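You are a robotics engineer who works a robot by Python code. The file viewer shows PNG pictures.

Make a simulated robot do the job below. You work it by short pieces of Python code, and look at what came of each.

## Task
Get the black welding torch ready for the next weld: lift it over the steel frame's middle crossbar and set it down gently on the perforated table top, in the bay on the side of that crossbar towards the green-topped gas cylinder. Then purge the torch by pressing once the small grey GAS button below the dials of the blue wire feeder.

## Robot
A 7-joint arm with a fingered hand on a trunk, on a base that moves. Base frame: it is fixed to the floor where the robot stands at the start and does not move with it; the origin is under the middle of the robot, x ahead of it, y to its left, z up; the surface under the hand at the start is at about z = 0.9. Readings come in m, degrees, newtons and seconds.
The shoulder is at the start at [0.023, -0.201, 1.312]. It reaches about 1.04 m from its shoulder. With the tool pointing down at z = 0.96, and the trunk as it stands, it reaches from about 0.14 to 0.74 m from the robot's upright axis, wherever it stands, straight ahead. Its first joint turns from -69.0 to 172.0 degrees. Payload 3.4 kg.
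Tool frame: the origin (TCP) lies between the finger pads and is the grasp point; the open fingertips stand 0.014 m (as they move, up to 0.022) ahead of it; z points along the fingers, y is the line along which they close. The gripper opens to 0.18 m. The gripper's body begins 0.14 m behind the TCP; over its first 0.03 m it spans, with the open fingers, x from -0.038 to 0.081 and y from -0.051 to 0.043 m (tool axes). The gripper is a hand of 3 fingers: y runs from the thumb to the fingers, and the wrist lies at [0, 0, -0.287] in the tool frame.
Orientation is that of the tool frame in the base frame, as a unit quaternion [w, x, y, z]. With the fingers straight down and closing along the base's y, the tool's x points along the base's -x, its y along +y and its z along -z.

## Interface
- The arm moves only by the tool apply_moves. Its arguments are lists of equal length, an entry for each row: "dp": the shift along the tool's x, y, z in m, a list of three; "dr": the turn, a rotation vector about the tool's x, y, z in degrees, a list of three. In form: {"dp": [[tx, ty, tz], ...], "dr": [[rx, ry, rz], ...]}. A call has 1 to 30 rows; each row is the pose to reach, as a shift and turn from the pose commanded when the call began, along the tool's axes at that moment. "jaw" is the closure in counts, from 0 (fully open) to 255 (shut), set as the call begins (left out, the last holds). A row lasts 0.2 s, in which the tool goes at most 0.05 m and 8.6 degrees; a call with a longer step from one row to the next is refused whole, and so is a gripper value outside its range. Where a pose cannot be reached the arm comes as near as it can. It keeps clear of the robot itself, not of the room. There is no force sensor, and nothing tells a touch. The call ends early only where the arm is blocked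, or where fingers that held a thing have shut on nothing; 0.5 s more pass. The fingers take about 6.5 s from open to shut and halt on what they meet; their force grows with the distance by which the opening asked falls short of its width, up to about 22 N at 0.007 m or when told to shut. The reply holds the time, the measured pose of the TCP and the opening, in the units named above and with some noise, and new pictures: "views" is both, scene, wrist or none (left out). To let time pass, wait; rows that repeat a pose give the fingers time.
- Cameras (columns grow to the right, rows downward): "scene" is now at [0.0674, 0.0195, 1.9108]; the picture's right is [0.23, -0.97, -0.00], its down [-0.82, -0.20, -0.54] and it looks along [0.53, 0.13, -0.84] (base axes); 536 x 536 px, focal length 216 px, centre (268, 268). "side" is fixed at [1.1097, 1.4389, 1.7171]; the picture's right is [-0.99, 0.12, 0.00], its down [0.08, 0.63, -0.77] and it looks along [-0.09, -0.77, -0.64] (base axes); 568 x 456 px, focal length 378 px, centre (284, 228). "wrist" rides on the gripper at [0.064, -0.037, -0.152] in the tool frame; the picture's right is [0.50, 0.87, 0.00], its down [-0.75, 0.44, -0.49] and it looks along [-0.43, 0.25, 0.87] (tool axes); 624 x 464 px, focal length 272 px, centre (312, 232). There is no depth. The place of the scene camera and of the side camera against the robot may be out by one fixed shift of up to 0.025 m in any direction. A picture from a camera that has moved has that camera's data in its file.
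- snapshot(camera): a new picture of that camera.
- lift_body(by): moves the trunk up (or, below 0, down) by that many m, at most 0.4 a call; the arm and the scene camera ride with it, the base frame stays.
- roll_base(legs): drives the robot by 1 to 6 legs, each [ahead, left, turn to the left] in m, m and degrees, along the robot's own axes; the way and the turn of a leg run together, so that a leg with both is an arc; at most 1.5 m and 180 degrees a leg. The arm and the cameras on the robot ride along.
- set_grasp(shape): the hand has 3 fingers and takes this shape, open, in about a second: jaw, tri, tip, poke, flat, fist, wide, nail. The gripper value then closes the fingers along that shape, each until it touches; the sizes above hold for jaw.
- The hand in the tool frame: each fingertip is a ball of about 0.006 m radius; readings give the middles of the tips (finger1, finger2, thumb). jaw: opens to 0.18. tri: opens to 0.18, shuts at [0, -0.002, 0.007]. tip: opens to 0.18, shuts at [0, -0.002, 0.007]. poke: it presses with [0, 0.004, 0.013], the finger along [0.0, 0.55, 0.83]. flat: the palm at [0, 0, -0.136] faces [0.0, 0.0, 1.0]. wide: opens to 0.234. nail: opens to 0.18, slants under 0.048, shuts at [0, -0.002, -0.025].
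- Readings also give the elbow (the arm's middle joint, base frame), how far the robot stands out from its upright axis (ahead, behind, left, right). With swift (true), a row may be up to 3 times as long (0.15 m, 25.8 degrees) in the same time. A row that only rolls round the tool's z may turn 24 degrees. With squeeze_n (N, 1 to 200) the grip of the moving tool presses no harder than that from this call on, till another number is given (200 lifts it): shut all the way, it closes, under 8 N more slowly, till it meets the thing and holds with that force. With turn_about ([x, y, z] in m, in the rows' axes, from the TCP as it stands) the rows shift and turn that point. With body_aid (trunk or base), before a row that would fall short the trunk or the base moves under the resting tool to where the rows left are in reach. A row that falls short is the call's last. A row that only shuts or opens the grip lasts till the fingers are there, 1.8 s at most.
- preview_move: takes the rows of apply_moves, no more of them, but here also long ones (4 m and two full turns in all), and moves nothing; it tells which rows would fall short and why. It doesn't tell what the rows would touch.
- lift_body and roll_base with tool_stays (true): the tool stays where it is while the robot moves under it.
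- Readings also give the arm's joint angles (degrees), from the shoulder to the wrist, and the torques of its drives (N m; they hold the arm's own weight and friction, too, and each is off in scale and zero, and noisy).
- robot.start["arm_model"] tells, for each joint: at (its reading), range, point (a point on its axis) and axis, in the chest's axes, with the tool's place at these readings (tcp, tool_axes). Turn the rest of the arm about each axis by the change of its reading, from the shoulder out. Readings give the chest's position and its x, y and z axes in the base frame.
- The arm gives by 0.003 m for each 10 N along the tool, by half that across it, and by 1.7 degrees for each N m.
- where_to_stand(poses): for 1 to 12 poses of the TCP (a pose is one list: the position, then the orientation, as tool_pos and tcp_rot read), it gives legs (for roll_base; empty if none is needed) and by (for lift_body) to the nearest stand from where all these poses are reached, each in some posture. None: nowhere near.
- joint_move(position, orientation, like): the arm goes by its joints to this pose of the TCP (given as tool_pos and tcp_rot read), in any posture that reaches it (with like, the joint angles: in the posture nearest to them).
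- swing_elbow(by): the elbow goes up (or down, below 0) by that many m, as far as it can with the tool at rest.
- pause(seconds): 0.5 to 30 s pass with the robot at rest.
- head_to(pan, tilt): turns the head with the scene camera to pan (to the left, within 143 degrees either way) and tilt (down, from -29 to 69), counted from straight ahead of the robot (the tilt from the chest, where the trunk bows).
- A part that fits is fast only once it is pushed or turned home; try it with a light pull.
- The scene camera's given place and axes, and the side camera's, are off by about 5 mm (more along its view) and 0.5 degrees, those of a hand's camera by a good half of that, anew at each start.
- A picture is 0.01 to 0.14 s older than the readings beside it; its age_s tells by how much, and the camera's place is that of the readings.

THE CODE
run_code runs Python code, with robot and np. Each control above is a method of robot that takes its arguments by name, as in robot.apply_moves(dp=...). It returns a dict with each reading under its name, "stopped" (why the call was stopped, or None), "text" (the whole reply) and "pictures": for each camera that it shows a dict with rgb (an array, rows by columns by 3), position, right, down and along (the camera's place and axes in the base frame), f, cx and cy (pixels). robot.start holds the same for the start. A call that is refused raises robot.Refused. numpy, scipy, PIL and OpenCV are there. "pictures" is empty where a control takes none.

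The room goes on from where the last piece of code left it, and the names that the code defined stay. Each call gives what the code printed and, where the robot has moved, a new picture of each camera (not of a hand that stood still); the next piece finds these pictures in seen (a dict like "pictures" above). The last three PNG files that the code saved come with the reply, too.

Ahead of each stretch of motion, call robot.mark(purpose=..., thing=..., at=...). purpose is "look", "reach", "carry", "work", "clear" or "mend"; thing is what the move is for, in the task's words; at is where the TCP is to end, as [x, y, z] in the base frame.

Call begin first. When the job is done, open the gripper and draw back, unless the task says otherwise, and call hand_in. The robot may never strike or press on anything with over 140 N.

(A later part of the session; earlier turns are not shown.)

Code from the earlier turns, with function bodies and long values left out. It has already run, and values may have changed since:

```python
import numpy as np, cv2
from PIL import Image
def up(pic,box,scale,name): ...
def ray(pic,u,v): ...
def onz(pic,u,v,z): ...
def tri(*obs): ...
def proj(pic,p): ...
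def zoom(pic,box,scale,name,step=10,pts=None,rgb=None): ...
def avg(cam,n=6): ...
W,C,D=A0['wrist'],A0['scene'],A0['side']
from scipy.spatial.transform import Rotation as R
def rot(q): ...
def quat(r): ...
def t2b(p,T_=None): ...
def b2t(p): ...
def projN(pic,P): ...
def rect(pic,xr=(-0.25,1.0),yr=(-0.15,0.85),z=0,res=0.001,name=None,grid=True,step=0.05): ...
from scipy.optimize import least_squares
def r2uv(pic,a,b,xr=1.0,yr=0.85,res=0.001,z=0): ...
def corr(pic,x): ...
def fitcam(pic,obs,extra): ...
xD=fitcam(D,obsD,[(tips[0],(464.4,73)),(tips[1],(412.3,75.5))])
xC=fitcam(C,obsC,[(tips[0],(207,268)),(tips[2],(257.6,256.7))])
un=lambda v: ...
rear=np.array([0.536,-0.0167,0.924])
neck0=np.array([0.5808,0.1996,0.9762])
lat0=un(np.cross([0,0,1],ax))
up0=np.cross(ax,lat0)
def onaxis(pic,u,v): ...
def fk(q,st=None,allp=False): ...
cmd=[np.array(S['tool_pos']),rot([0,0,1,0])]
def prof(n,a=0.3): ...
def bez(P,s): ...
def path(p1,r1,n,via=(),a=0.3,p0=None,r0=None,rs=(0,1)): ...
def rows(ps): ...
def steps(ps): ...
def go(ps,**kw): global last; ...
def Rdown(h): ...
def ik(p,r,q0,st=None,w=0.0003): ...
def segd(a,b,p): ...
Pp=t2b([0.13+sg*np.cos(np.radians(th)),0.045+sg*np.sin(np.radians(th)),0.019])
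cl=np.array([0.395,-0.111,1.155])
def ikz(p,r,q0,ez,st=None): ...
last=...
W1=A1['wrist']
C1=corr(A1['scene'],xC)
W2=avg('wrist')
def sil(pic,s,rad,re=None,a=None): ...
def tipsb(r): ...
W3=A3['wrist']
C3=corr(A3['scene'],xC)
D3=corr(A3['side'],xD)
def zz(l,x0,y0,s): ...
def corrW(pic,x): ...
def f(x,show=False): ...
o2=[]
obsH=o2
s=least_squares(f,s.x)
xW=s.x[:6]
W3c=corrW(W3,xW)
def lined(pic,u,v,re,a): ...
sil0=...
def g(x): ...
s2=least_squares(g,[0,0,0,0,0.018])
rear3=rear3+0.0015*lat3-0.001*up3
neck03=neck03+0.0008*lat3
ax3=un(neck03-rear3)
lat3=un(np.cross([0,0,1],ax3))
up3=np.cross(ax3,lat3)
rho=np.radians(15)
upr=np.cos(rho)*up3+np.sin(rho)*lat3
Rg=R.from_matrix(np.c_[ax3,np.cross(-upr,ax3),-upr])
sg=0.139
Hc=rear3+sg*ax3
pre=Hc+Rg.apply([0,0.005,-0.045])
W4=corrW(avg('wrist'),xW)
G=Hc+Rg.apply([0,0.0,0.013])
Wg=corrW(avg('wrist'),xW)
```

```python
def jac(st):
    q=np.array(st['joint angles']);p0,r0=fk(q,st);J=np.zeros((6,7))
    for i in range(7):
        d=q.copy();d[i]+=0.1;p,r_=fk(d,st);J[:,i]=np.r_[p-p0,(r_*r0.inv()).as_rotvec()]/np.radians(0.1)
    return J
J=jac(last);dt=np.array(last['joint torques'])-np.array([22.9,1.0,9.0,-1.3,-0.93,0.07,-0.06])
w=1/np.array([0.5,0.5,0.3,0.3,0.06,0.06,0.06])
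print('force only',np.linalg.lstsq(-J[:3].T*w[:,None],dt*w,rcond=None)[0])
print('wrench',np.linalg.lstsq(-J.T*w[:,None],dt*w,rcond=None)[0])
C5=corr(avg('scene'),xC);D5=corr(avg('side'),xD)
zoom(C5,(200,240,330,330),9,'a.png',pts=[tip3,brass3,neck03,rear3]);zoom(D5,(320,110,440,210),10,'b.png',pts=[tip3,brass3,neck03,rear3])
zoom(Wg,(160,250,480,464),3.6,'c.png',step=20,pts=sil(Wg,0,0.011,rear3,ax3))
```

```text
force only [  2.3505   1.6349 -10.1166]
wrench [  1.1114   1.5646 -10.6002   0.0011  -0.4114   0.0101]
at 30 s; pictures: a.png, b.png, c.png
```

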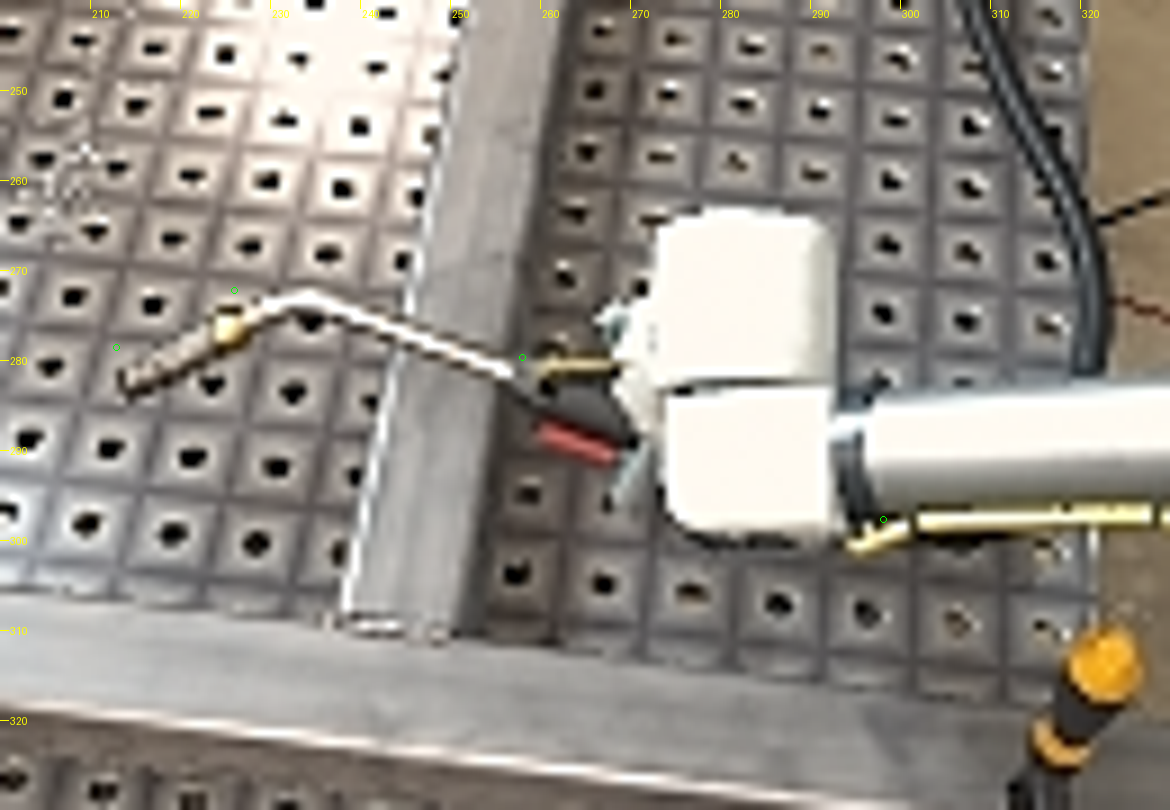

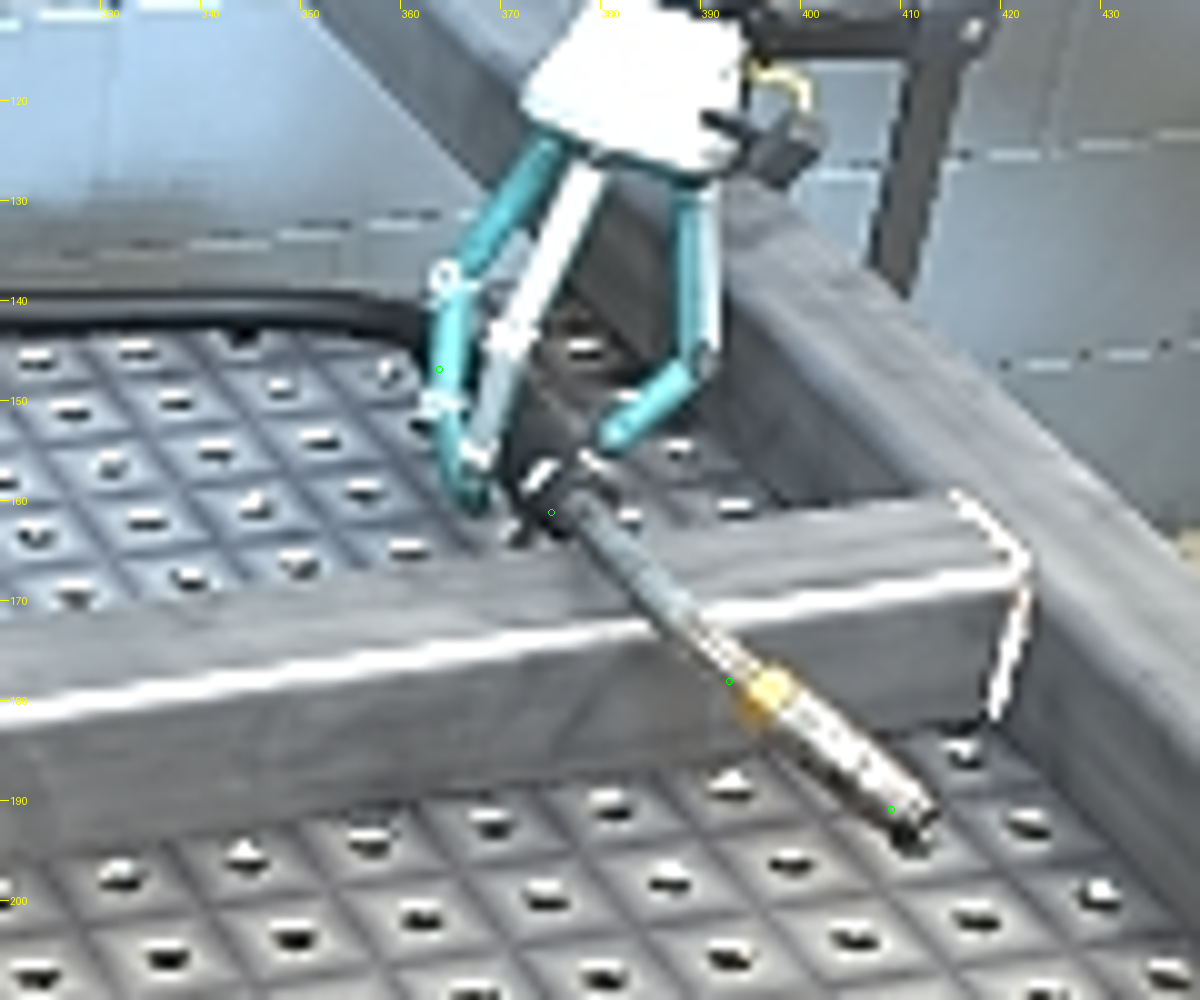

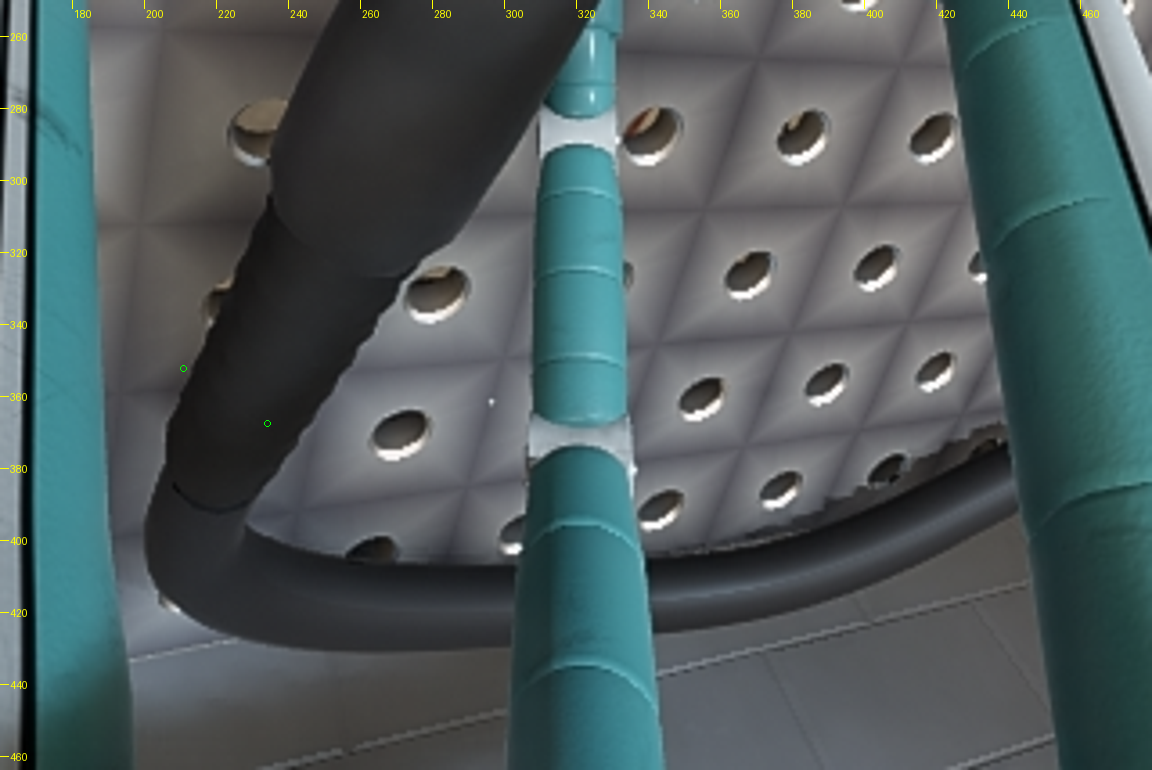

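```python
robot.mark(purpose='carry',thing='black welding torch',at=Pp.tolist())
r=go(path(G+[0,0,0.015],Rg,5))
def wrench(st,base):
    J=jac(st);dt=np.array(st['joint torques'])-base
    return np.linalg.lstsq(-J.T*w[:,None],dt*w,rcond=None)[0]
print(wrench(last,np.array([22.85,0.95,9.0,-1.4,-0.93,0.07,-0.06])))
C6=corr(avg('scene'),xC);D6=corr(avg('side'),xD);W6=corrW(avg('wrist'),xW)
zoom(C6,(200,240,330,330),9,'a.png',pts=[tip3,brass3,neck03,rear3]);zoom(D6,(320,110,440,210),10,'b.png',pts=[tip3,brass3,neck03,rear3])
zoom(W6,(160,0,480,464),2.6,'c.png',step=20,rgb=((W6['rgb'].astype(int)+Wg['rgb'])//2).astype(np.uint8))
```

```text
t: 32.0
tool_pos: [0.5712, 0.123, 0.9607]
tcp_rot: [0.018, 0.745, 0.645, 0.172]
width: 0.0214
shape: jaw
fingertips: [[-0.0002, 0.0049, 0.0053], [-0.0066, 0.0077, 0.0027], [0.0, -0.0176, 0.0062]]
joint angles: [100.3, 13.7, -115.9, 108.0, 71.7, -55.5, 110.2]
joint torques: [27.61, 0.91, 12.59, -2.54, -1.86, 0.23, 0.09]
elbow: [0.4045, -0.2638, 1.3617]
joints allow a turn about the tool's z of: [130.0, -290.0]
trunk travel left (down, up): [-0.418, 0.124]
robot x, y, heading: [0.0008, 0.0018, 0.1]
stands out: [0.597, 0.255, 0.237, 0.337]
chest position: [0.0097, -0.003, 1.3119]
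chest axes: [[0.9999, 0.0, -0.0145], [0.0, 1.0, 0.0018], [0.0145, -0.0018, 0.9999]]
head pan, tilt: [13.6, 57.1]
stopped None err [ 0.0002 -0.0002 -0.0011] [0.1553 0.1759 0.1102]
[-1.2124 -1.8877 -8.2025  0.6339 -0.4185  0.2612]
at 32 s; pictures: scene, wrist, side, a.png, b.png, c.png
```

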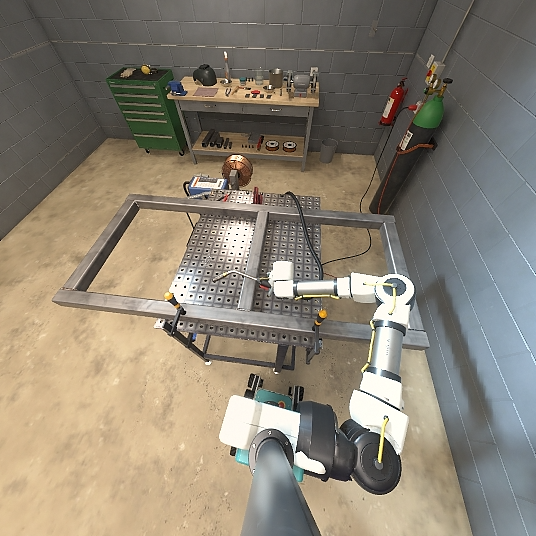

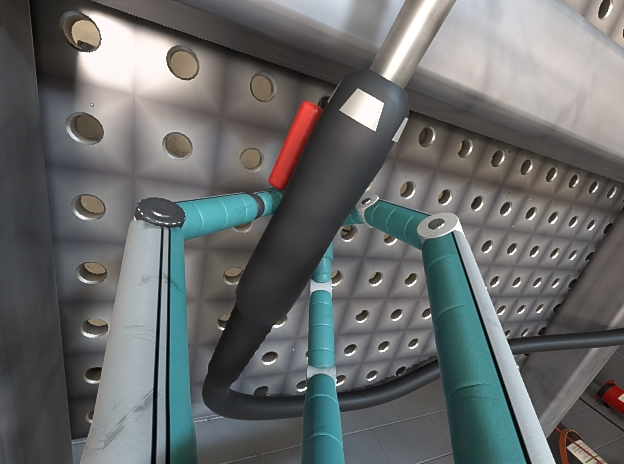

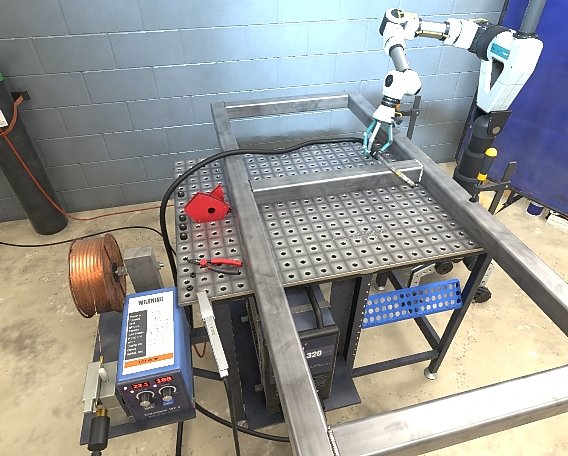

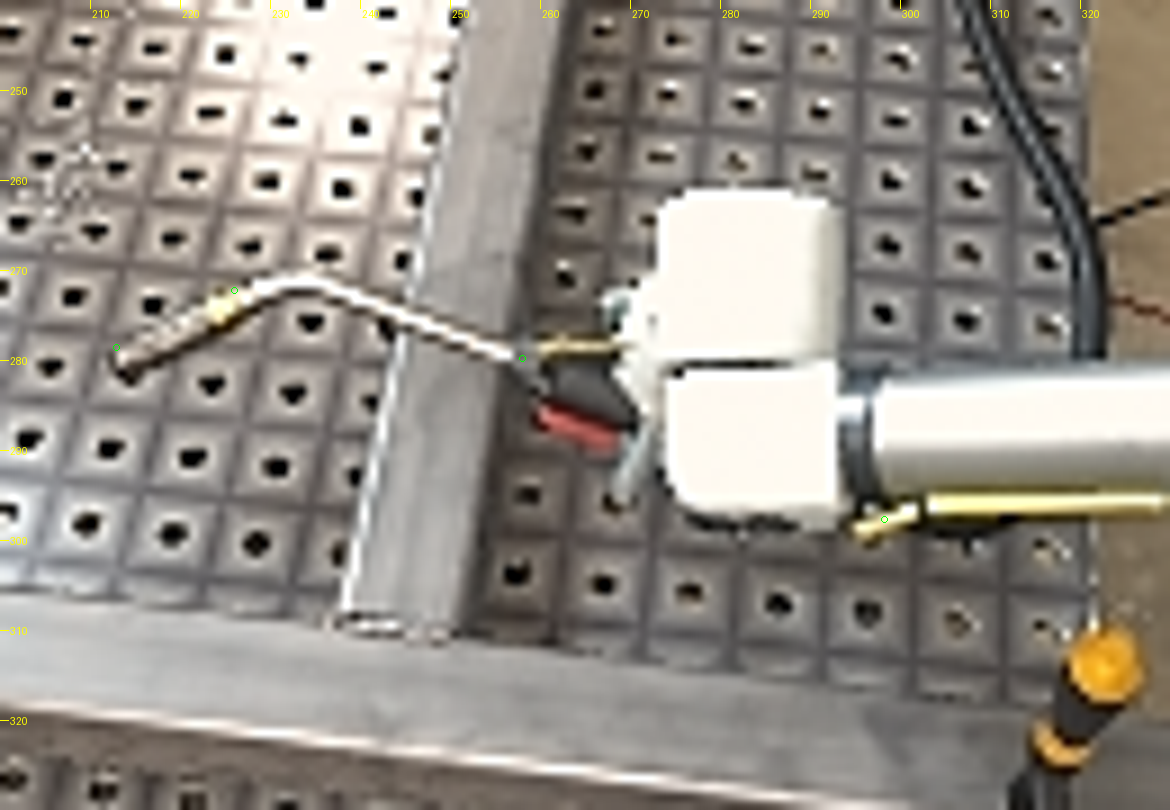

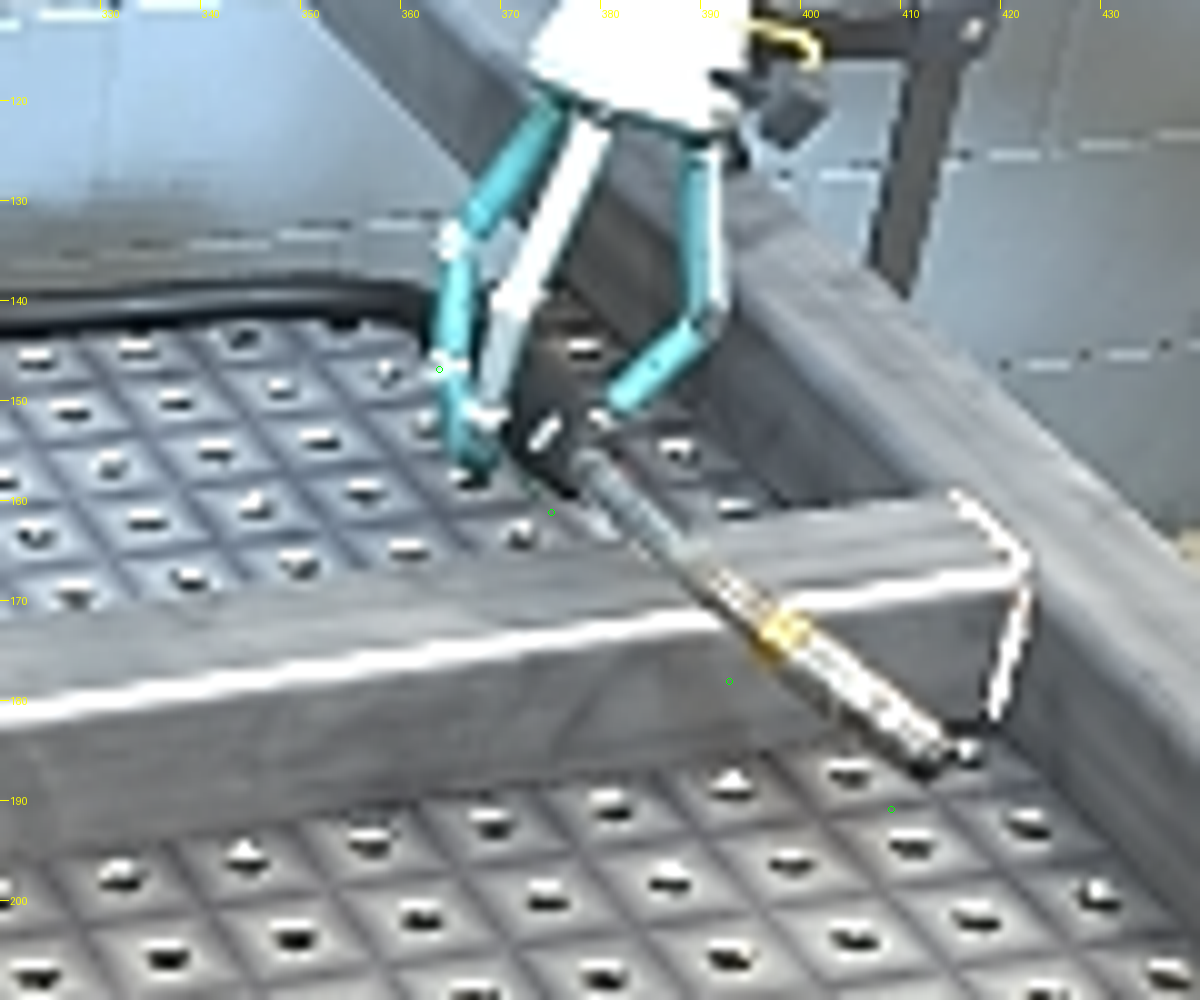

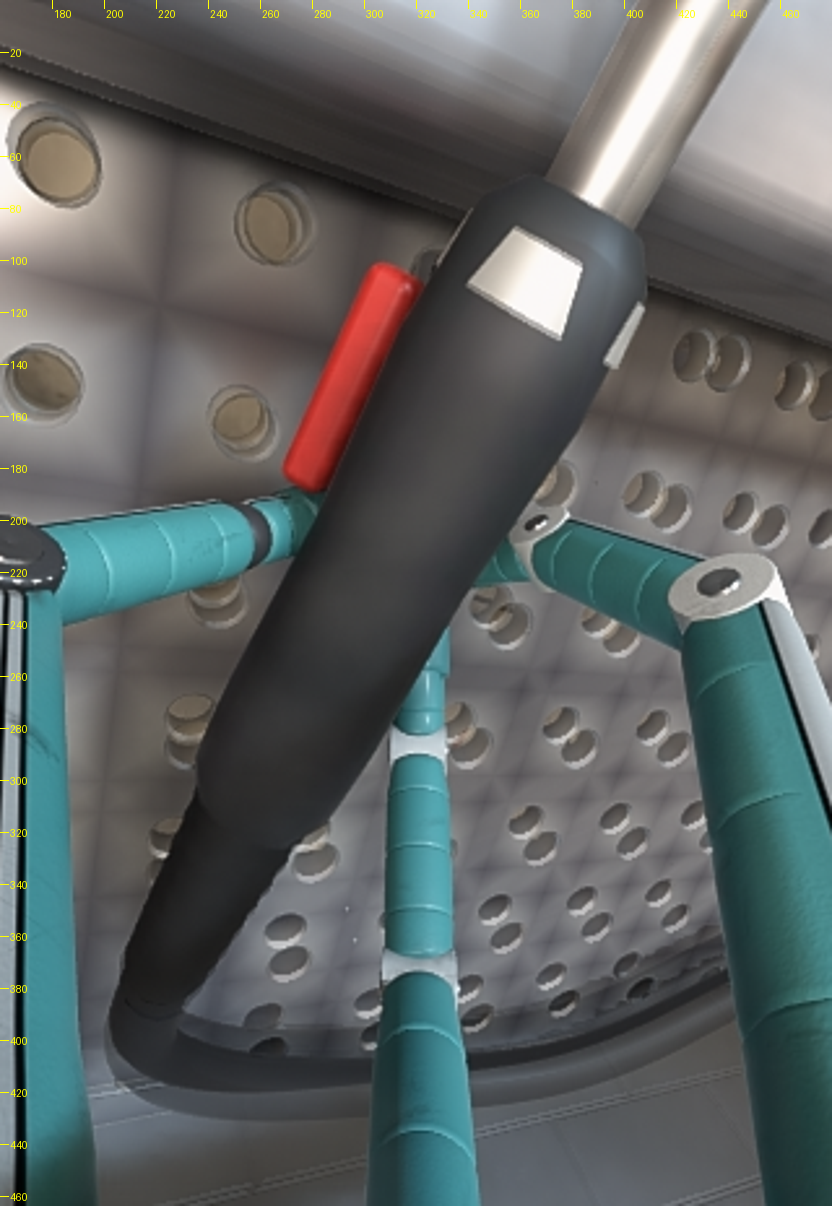

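```python
# torch model: x along axis from rear ring, y towards nozzle bend
M_tip=np.array([0.4345,0.087,0]);M_br=np.array([0.387,0.032,0]);M_n0=np.array([0.225,0,0]);M_bend=np.array([0.34,0.003,0])
def fit_torch(x0,Wp,sils,wpts,others):
    def g(x):
        Rr=R.from_rotvec(x[3:]);a=Rr.apply([1,0,0]);e=[]
        for u,v,rad in sils: e.append((abs(lined(Wp,u,v,x[:3],a)[1])-rad)/0.0004)
        for m,u,v,sd in wpts: e+=list((proj(Wp,x[:3]+Rr.apply(m))-[u,v])/sd)
        for pic,m,u,v in others: e+=list((proj(pic,x[:3]+Rr.apply(m))-[u,v])/0.6)
        return np.array(e)
    s_=least_squares(g,x0);print('res',s_.fun.round(1));return s_.x
def edges(pic,vs,u0,u1,thr=95):
    out=[]
    for v in vs: out.append(pic['rgb'][v,u0:u1].mean(1).round().astype(int))
    return out
l=np.cos(np.radians(30))*lat3-np.sin(np.radians(30))*up3
x0=np.r_[rear3+[0,0,0.03],R.from_matrix(np.c_[ax3,l,np.cross(ax3,l)]).as_rotvec()]
# calibrate the apparent radius on the lying pose
print([np.round(lined(W4,u,v,rear3,ax3),4) for u,v in zz([(462,548),(628,612),(345,757),(482,835),(728,182),(797,237)],170,0,3.6)])
sl=[(u,v,0.0177) for u,v in zz([(345,605),(606,650),(195,925),(432,930)],190,20,3.6)]
xt=fit_torch(x0,W6,sl,[(np.zeros(3),218,381,2.5)],[(C6,M_tip,212.8,281),(D6,M_tip,413.3,185.8),(C6,M_br,224.6,274.3),(D6,M_br,398.2,173.3),(D6,M_n0,378.5,156)])
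Rt=R.from_rotvec(xt[3:]);print(xt[:3],Rt.as_euler('ZYX',degrees=True),'tip',xt[:3]+Rt.apply(M_tip))
ph,Rh=np.array(last['tool_pos']),rot(last['tcp_rot'])
tin=Rh.inv().apply(xt[:3]-ph);Rin=Rh.inv()*Rt
print(tin,Rin.apply([1,0,0]),Rin.apply([0,1,0]),tin+Rin.apply([0.139,0,0]))
```

```text
[array([0.1583, 0.0187]), array([ 0.1651, -0.016 ]), array([0.1056, 0.0192]), array([ 0.1062, -0.0158]), array([0.2336, 0.0092]), array([ 0.2328, -0.0055])]
res [ 0.2 -1.6 -1.7 -0.3  0.6 -1.2  0.3  0.9  1.7  1.   2.2  0.6 -0.2  0.8
 -0.1 -0.3]
[ 0.5501 -0.0261  0.9484] [ 86.42   -12.3321 -34.3384] tip [0.5056 0.4125 0.9932]
[-0.1493  0.0019 -0.0234] [ 0.9986 -0.0526  0.0062] [-0.0518 -0.9448  0.3236] [-0.0104 -0.0054 -0.0225]
at 32 s; pictures: none, as the robot has not moved
```

```python
tin=np.array([-0.144,0.001,-0.022])
def hand(rearp,head,pitch,roll):
    Rr=R.from_euler('ZYX',[head,-pitch,-roll],degrees=True)*R.from_euler('X',180,degrees=True)
    return rearp-Rr.apply(tin),Rr
e0=(Rg*R.from_euler('X',180,degrees=True)).as_euler('ZYX',degrees=True);print(e0)
re0=cmd[0]+Rg.apply(tin)
hd1=20+6.8-3.0
re1=t2b([0.125,0.05,0.058])
def carry(n):
    out=[]
    for s_ in prof(n,0.3):
        rp=bez([re0,re0+[0,0,0.025],re1+[0,0,0.01],re1],s_)
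        k=min(1,s_/0.6);k=k*(2-k)
        out.append(hand(rp,e0[0]+(hd1-e0[0])*s_,-e0[1]+(10+e0[1])*s_**2,-e0[2]*(1-k)))
    return out
ps=carry(20);print(steps(ps))
q=np.array(last['joint angles'])
for p,r_ in ps[::2]+[ps[-1]]:
    q,e=ik(p,r_,q,last);_,_,Jp=fk(q,last,True)
    print(b2t(p),'tip',b2t(p+r_.apply(tin+Rin.apply(M_tip))),q.round(0),round(min(segd(Jp[1],Jp[3],cl),segd(Jp[3],Jp[5],cl)),3))
pf=hand(t2b([0.125,0.05,0.036]),hd1,0,0);print(pf[0],b2t(pf[0]+pf[1].apply(tin+Rin.apply(M_tip))))
print(robot.preview_move(**rows(ps+[pf]))['text'])
```

```text
[ 83.4627 -13.3298 -15.    ]
(np.float64(0.01617255754391538), np.float64(4.324040047052984))
[0.1324 0.2317 0.0632] tip [0.1033 0.5326 0.0946] [ 100.   14. -116.  107.   72.  -55.  110.] 0.149
[0.1373 0.2301 0.0658] tip [0.1188 0.5315 0.1002] [ 100.   13. -115.  106.   75.  -56.  109.] 0.154
[0.1524 0.223  0.0715] tip [0.1644 0.5238 0.1132] [ 100.   13. -112.  100.   83.  -58.  106.] 0.166
[0.1743 0.2083 0.0761] tip [0.228  0.5035 0.1247] [  99.   13. -110.   94.   89.  -60.  106.] 0.176
[0.1972 0.1886 0.0775] tip [0.293  0.4722 0.1296] [  98.   13. -109.   88.   93.  -61.  107.] 0.183
[0.2194 0.1654 0.0763] tip [0.356  0.4318 0.1281] [  97.   13. -109.   83.   94.  -62.  110.] 0.187
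[0.239  0.1404 0.0728] tip [0.414  0.384  0.1216] [  97.   13. -110.   80.   95.  -63.  115.] 0.19
[0.2541 0.1161 0.0677] tip [0.4635 0.3316 0.1129] [  97.   13. -111.   76.   95.  -64.  121.] 0.192
[0.262  0.0992 0.0631] tip [0.4941 0.2908 0.1052] [  96.   12. -111.   74.   95.  -64.  125.] 0.193
[0.2639 0.0937 0.0614] tip [0.5034 0.2762 0.1023] [  96.   12. -111.   73.   95.  -64.  126.] 0.193
[0.264  0.0935 0.0613] tip [0.5038 0.2756 0.1022] [  96.   12. -111.   73.   95.  -64.  126.] 0.193
[0.7168 0.0009 0.9126] [0.5049 0.276  0.0051]
every row is in reach
fingertips at the last pose, as now bent (base frame): [[0.719, -0.004, 0.908], [0.714, -0.009, 0.91], [0.71, 0.017, 0.907]]
at 32 s; pictures: scene, wrist, side
```

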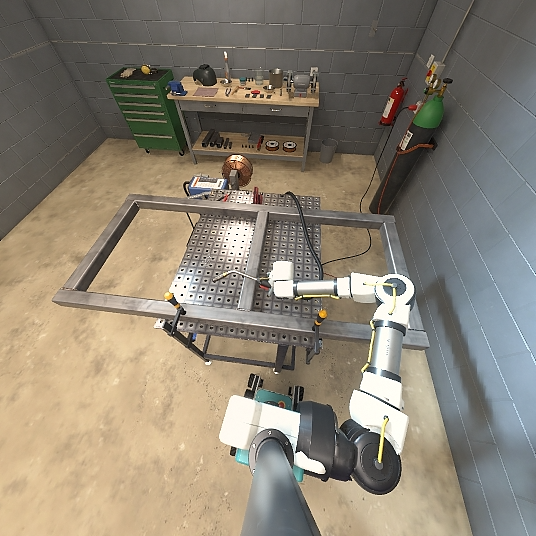

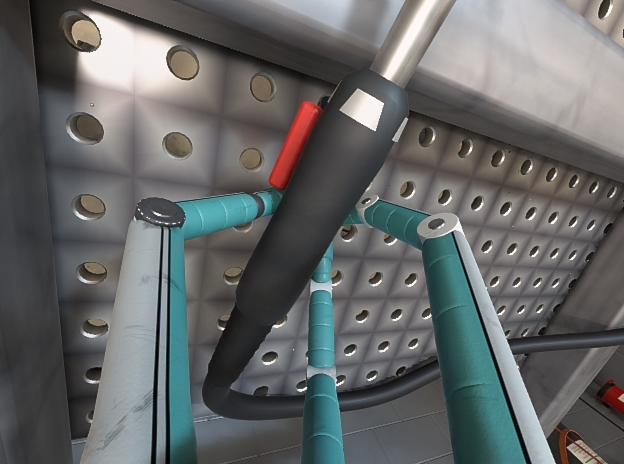

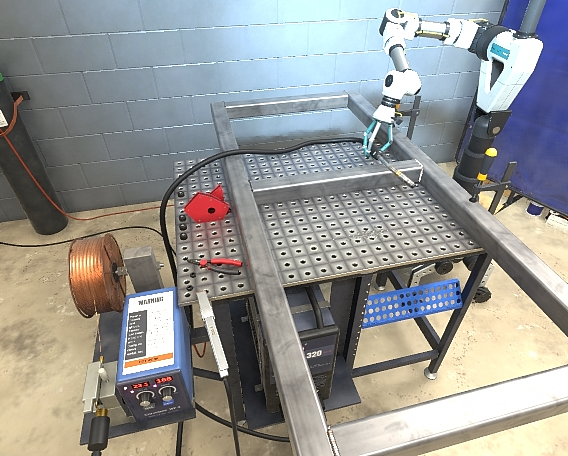

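```python
re1=t2b([0.13,0.05,0.062])
def carry(n):
    out=[]
    for s_ in prof(n,0.3):
        rp=bez([re0,re0+[0,0,0.075],re1+[0,0,0.04],re1],s_)
        k=min(1,s_/0.6);k=k*(2-k);h=s_**1.25
        out.append(hand(rp,e0[0]+(hd1-e0[0])*h,-e0[1]+(8+e0[1])*s_,-e0[2]*(1-k)))
    return out
ps=carry(22);print(steps(ps))
r=go(ps)
C7=corr(avg('scene'),xC);D7=corr(avg('side'),xD);W7=corrW(avg('wrist'),xW)
ph,Rh=np.array(last['tool_pos']),rot(last['tcp_rot'])
mp_=[ph+Rh.apply(tin+Rin.apply(m)) for m in(M_tip,M_br,M_n0,np.zeros(3))]
zoom(C7,(240,195,370,325),8,'a.png',pts=mp_);zoom(D7,(250,100,400,200),8,'b.png',pts=mp_)
zoom(W7,(160,0,480,464),2.6,'c.png',step=20,rgb=((W6['rgb'].astype(int)+W7['rgb'])//2).astype(np.uint8))
```

```text
(np.float64(0.01663011767236654), np.float64(4.562809910282816))
t: 37.0
tool_pos: [0.726, 0.0029, 0.9591]
tcp_rot: [-0.014, 0.975, 0.212, 0.072]
width: 0.0198
shape: jaw
fingertips: [[-0.0041, -0.0012, 0.003], [0.0008, 0.0107, 0.0002], [0.0003, -0.0169, 0.0045]]
joint angles: [97.0, 10.2, -112.6, 69.2, 98.9, -65.4, 122.8]
joint torques: [32.06, 1.91, 9.36, -4.16, -0.62, -0.95, 0.55]
elbow: [0.4053, -0.2379, 1.3409]
joints allow a turn about the tool's z of: [50.0, -290.0]
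trunk travel left (down, up): [-0.418, 0.124]
robot x, y, heading: [0.0008, 0.0018, 0.1]
stands out: [0.774, 0.255, 0.237, 0.325]
chest position: [0.0106, -0.0017, 1.31]
chest axes: [[0.9999, 0.0001, -0.016], [0.0, 1.0, 0.0015], [0.016, -0.0015, 0.9999]]
head pan, tilt: [13.6, 57.1]
stopped None err [0.0027 0.0007 0.0002] [-0.0021 -0.4467  0.7215]
at 37 s; pictures: scene, wrist, side, a.png, b.png, c.png
```

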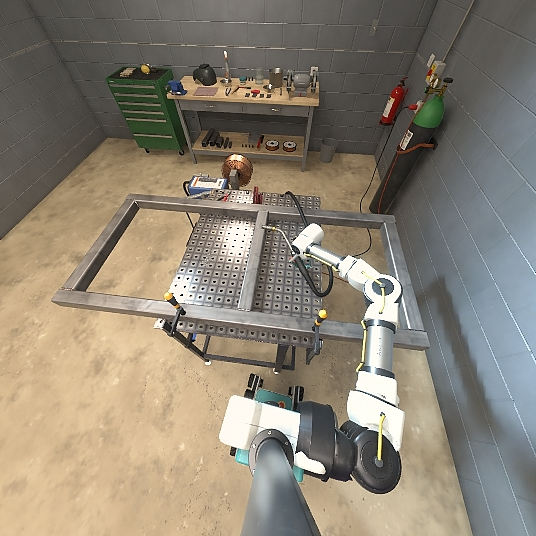

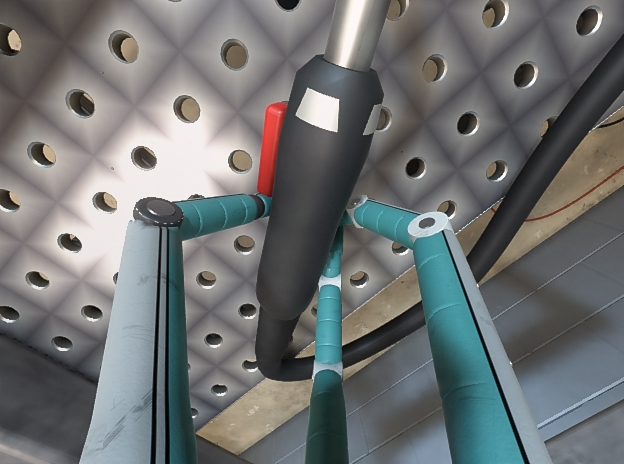

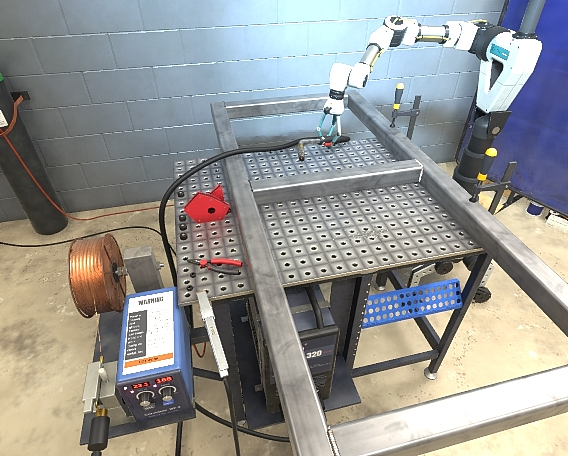

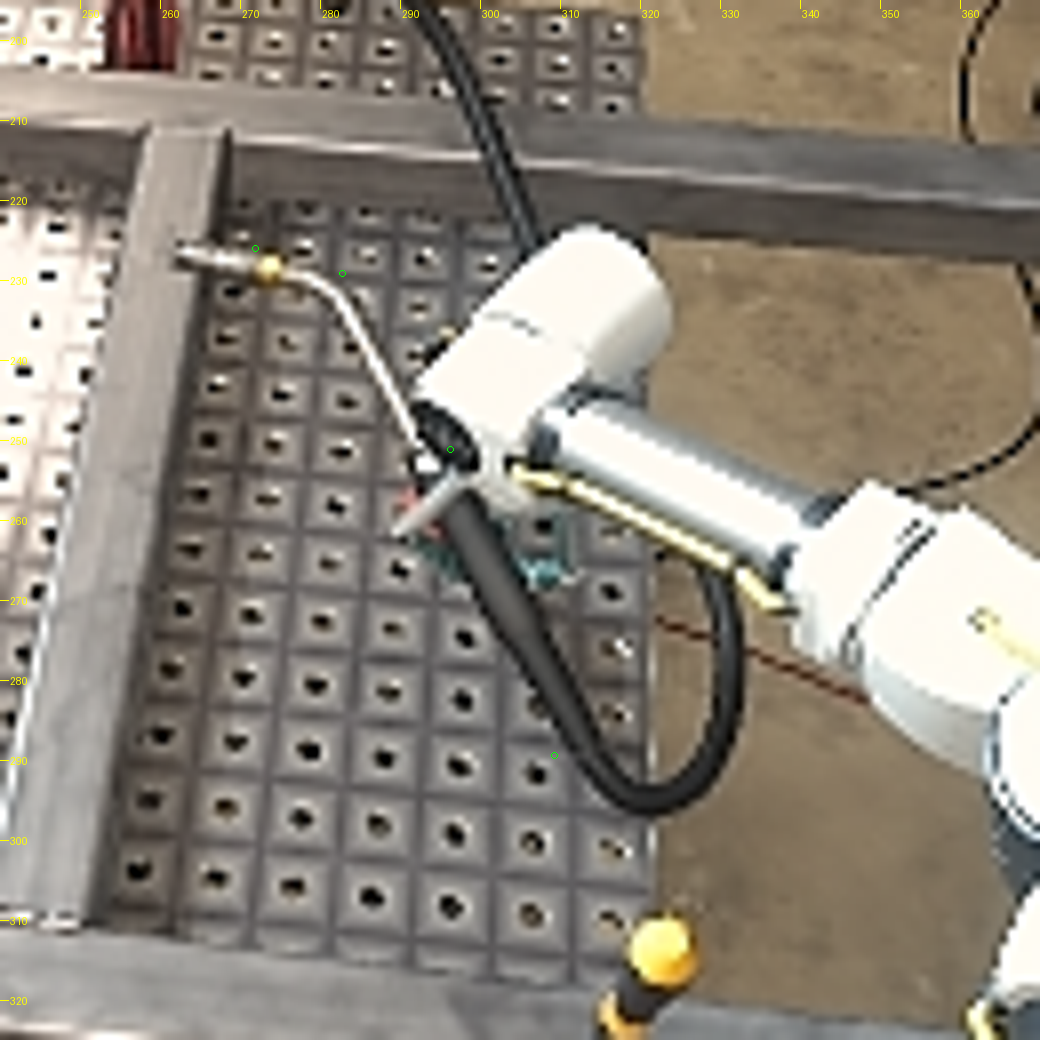

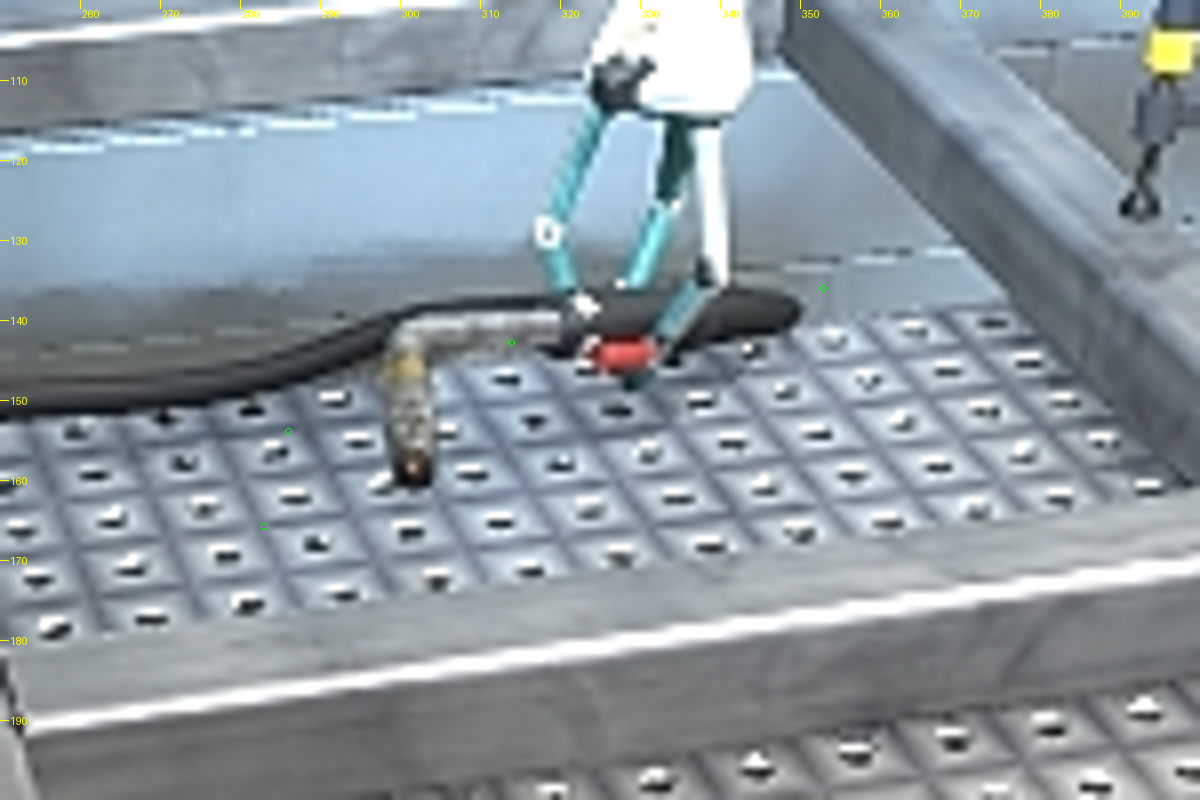

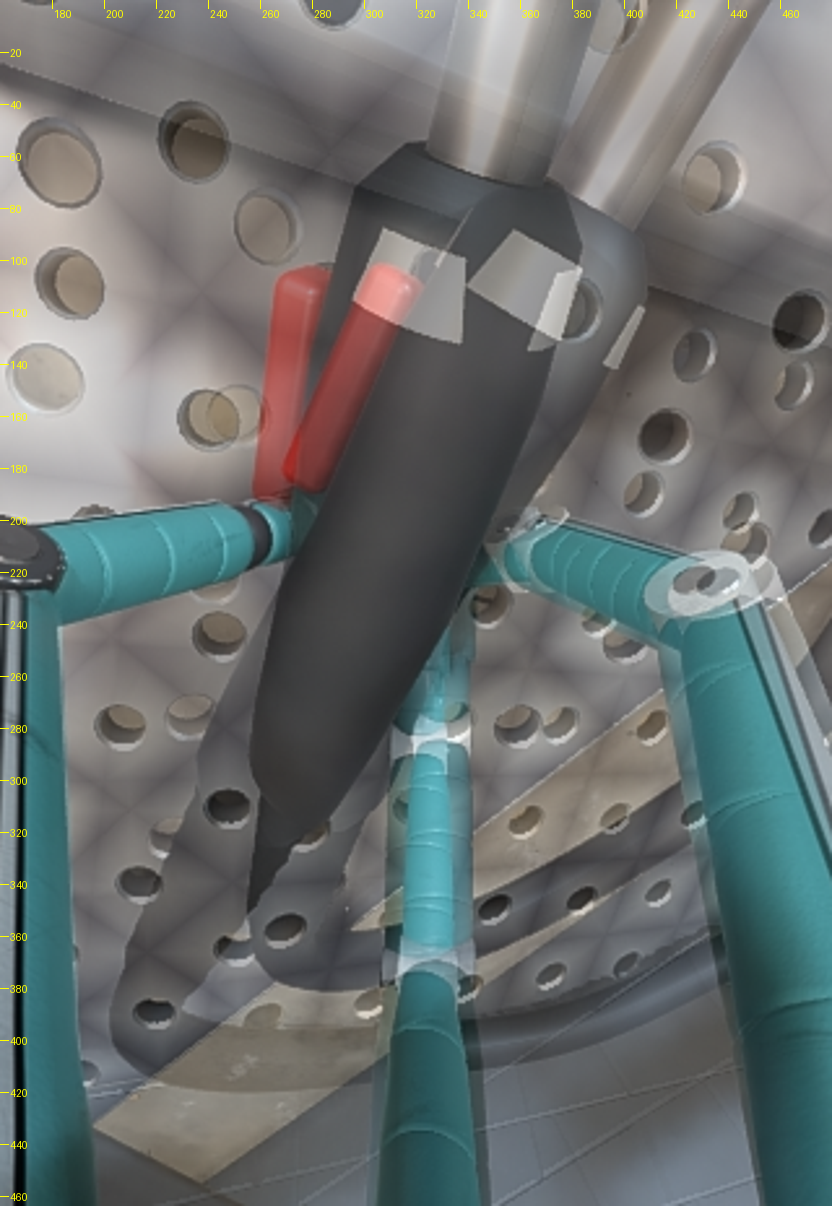

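```python
rect(C1,xr=(-0.1,0.8),yr=(-0.2,0.45),z=0.02,name='a.png',rgb=None) if False else None
i1=rect(C1,xr=(-0.1,0.8),yr=(-0.2,0.45),z=0.025,name='t1.png');i7=rect(C7,xr=(-0.1,0.8),yr=(-0.2,0.45),z=0.025,name='t2.png')
Image.fromarray(np.hstack([np.array(Image.open('t1.png')),np.array(Image.open('t2.png'))])).save('a.png')
zoom(D7,(160,110,400,200),5,'b.png',rgb=((D7['rgb'].astype(int)+D['rgb'])//2).astype(np.uint8))
zoom(W7,(140,0,624,464),2.5,'c.png',step=20)
for n,o in {'tip':((C7,261.7,226.8),(D7,301.5,158.5)),'brass':((C7,273.6,228.5),(D7,300.6,145.5))}.items():
    p,e=tri(*o);print(n,p,e,b2t(p))
```

```text
tip [0.8775 0.2588 1.041 ] [0.0019, 0.0019] [0.4526 0.33   0.1424]
brass [0.8693 0.1884 1.0551] [0.0032, 0.0032] [0.436  0.2611 0.1564]
at 37 s; pictures: a.png, b.png, c.png
```

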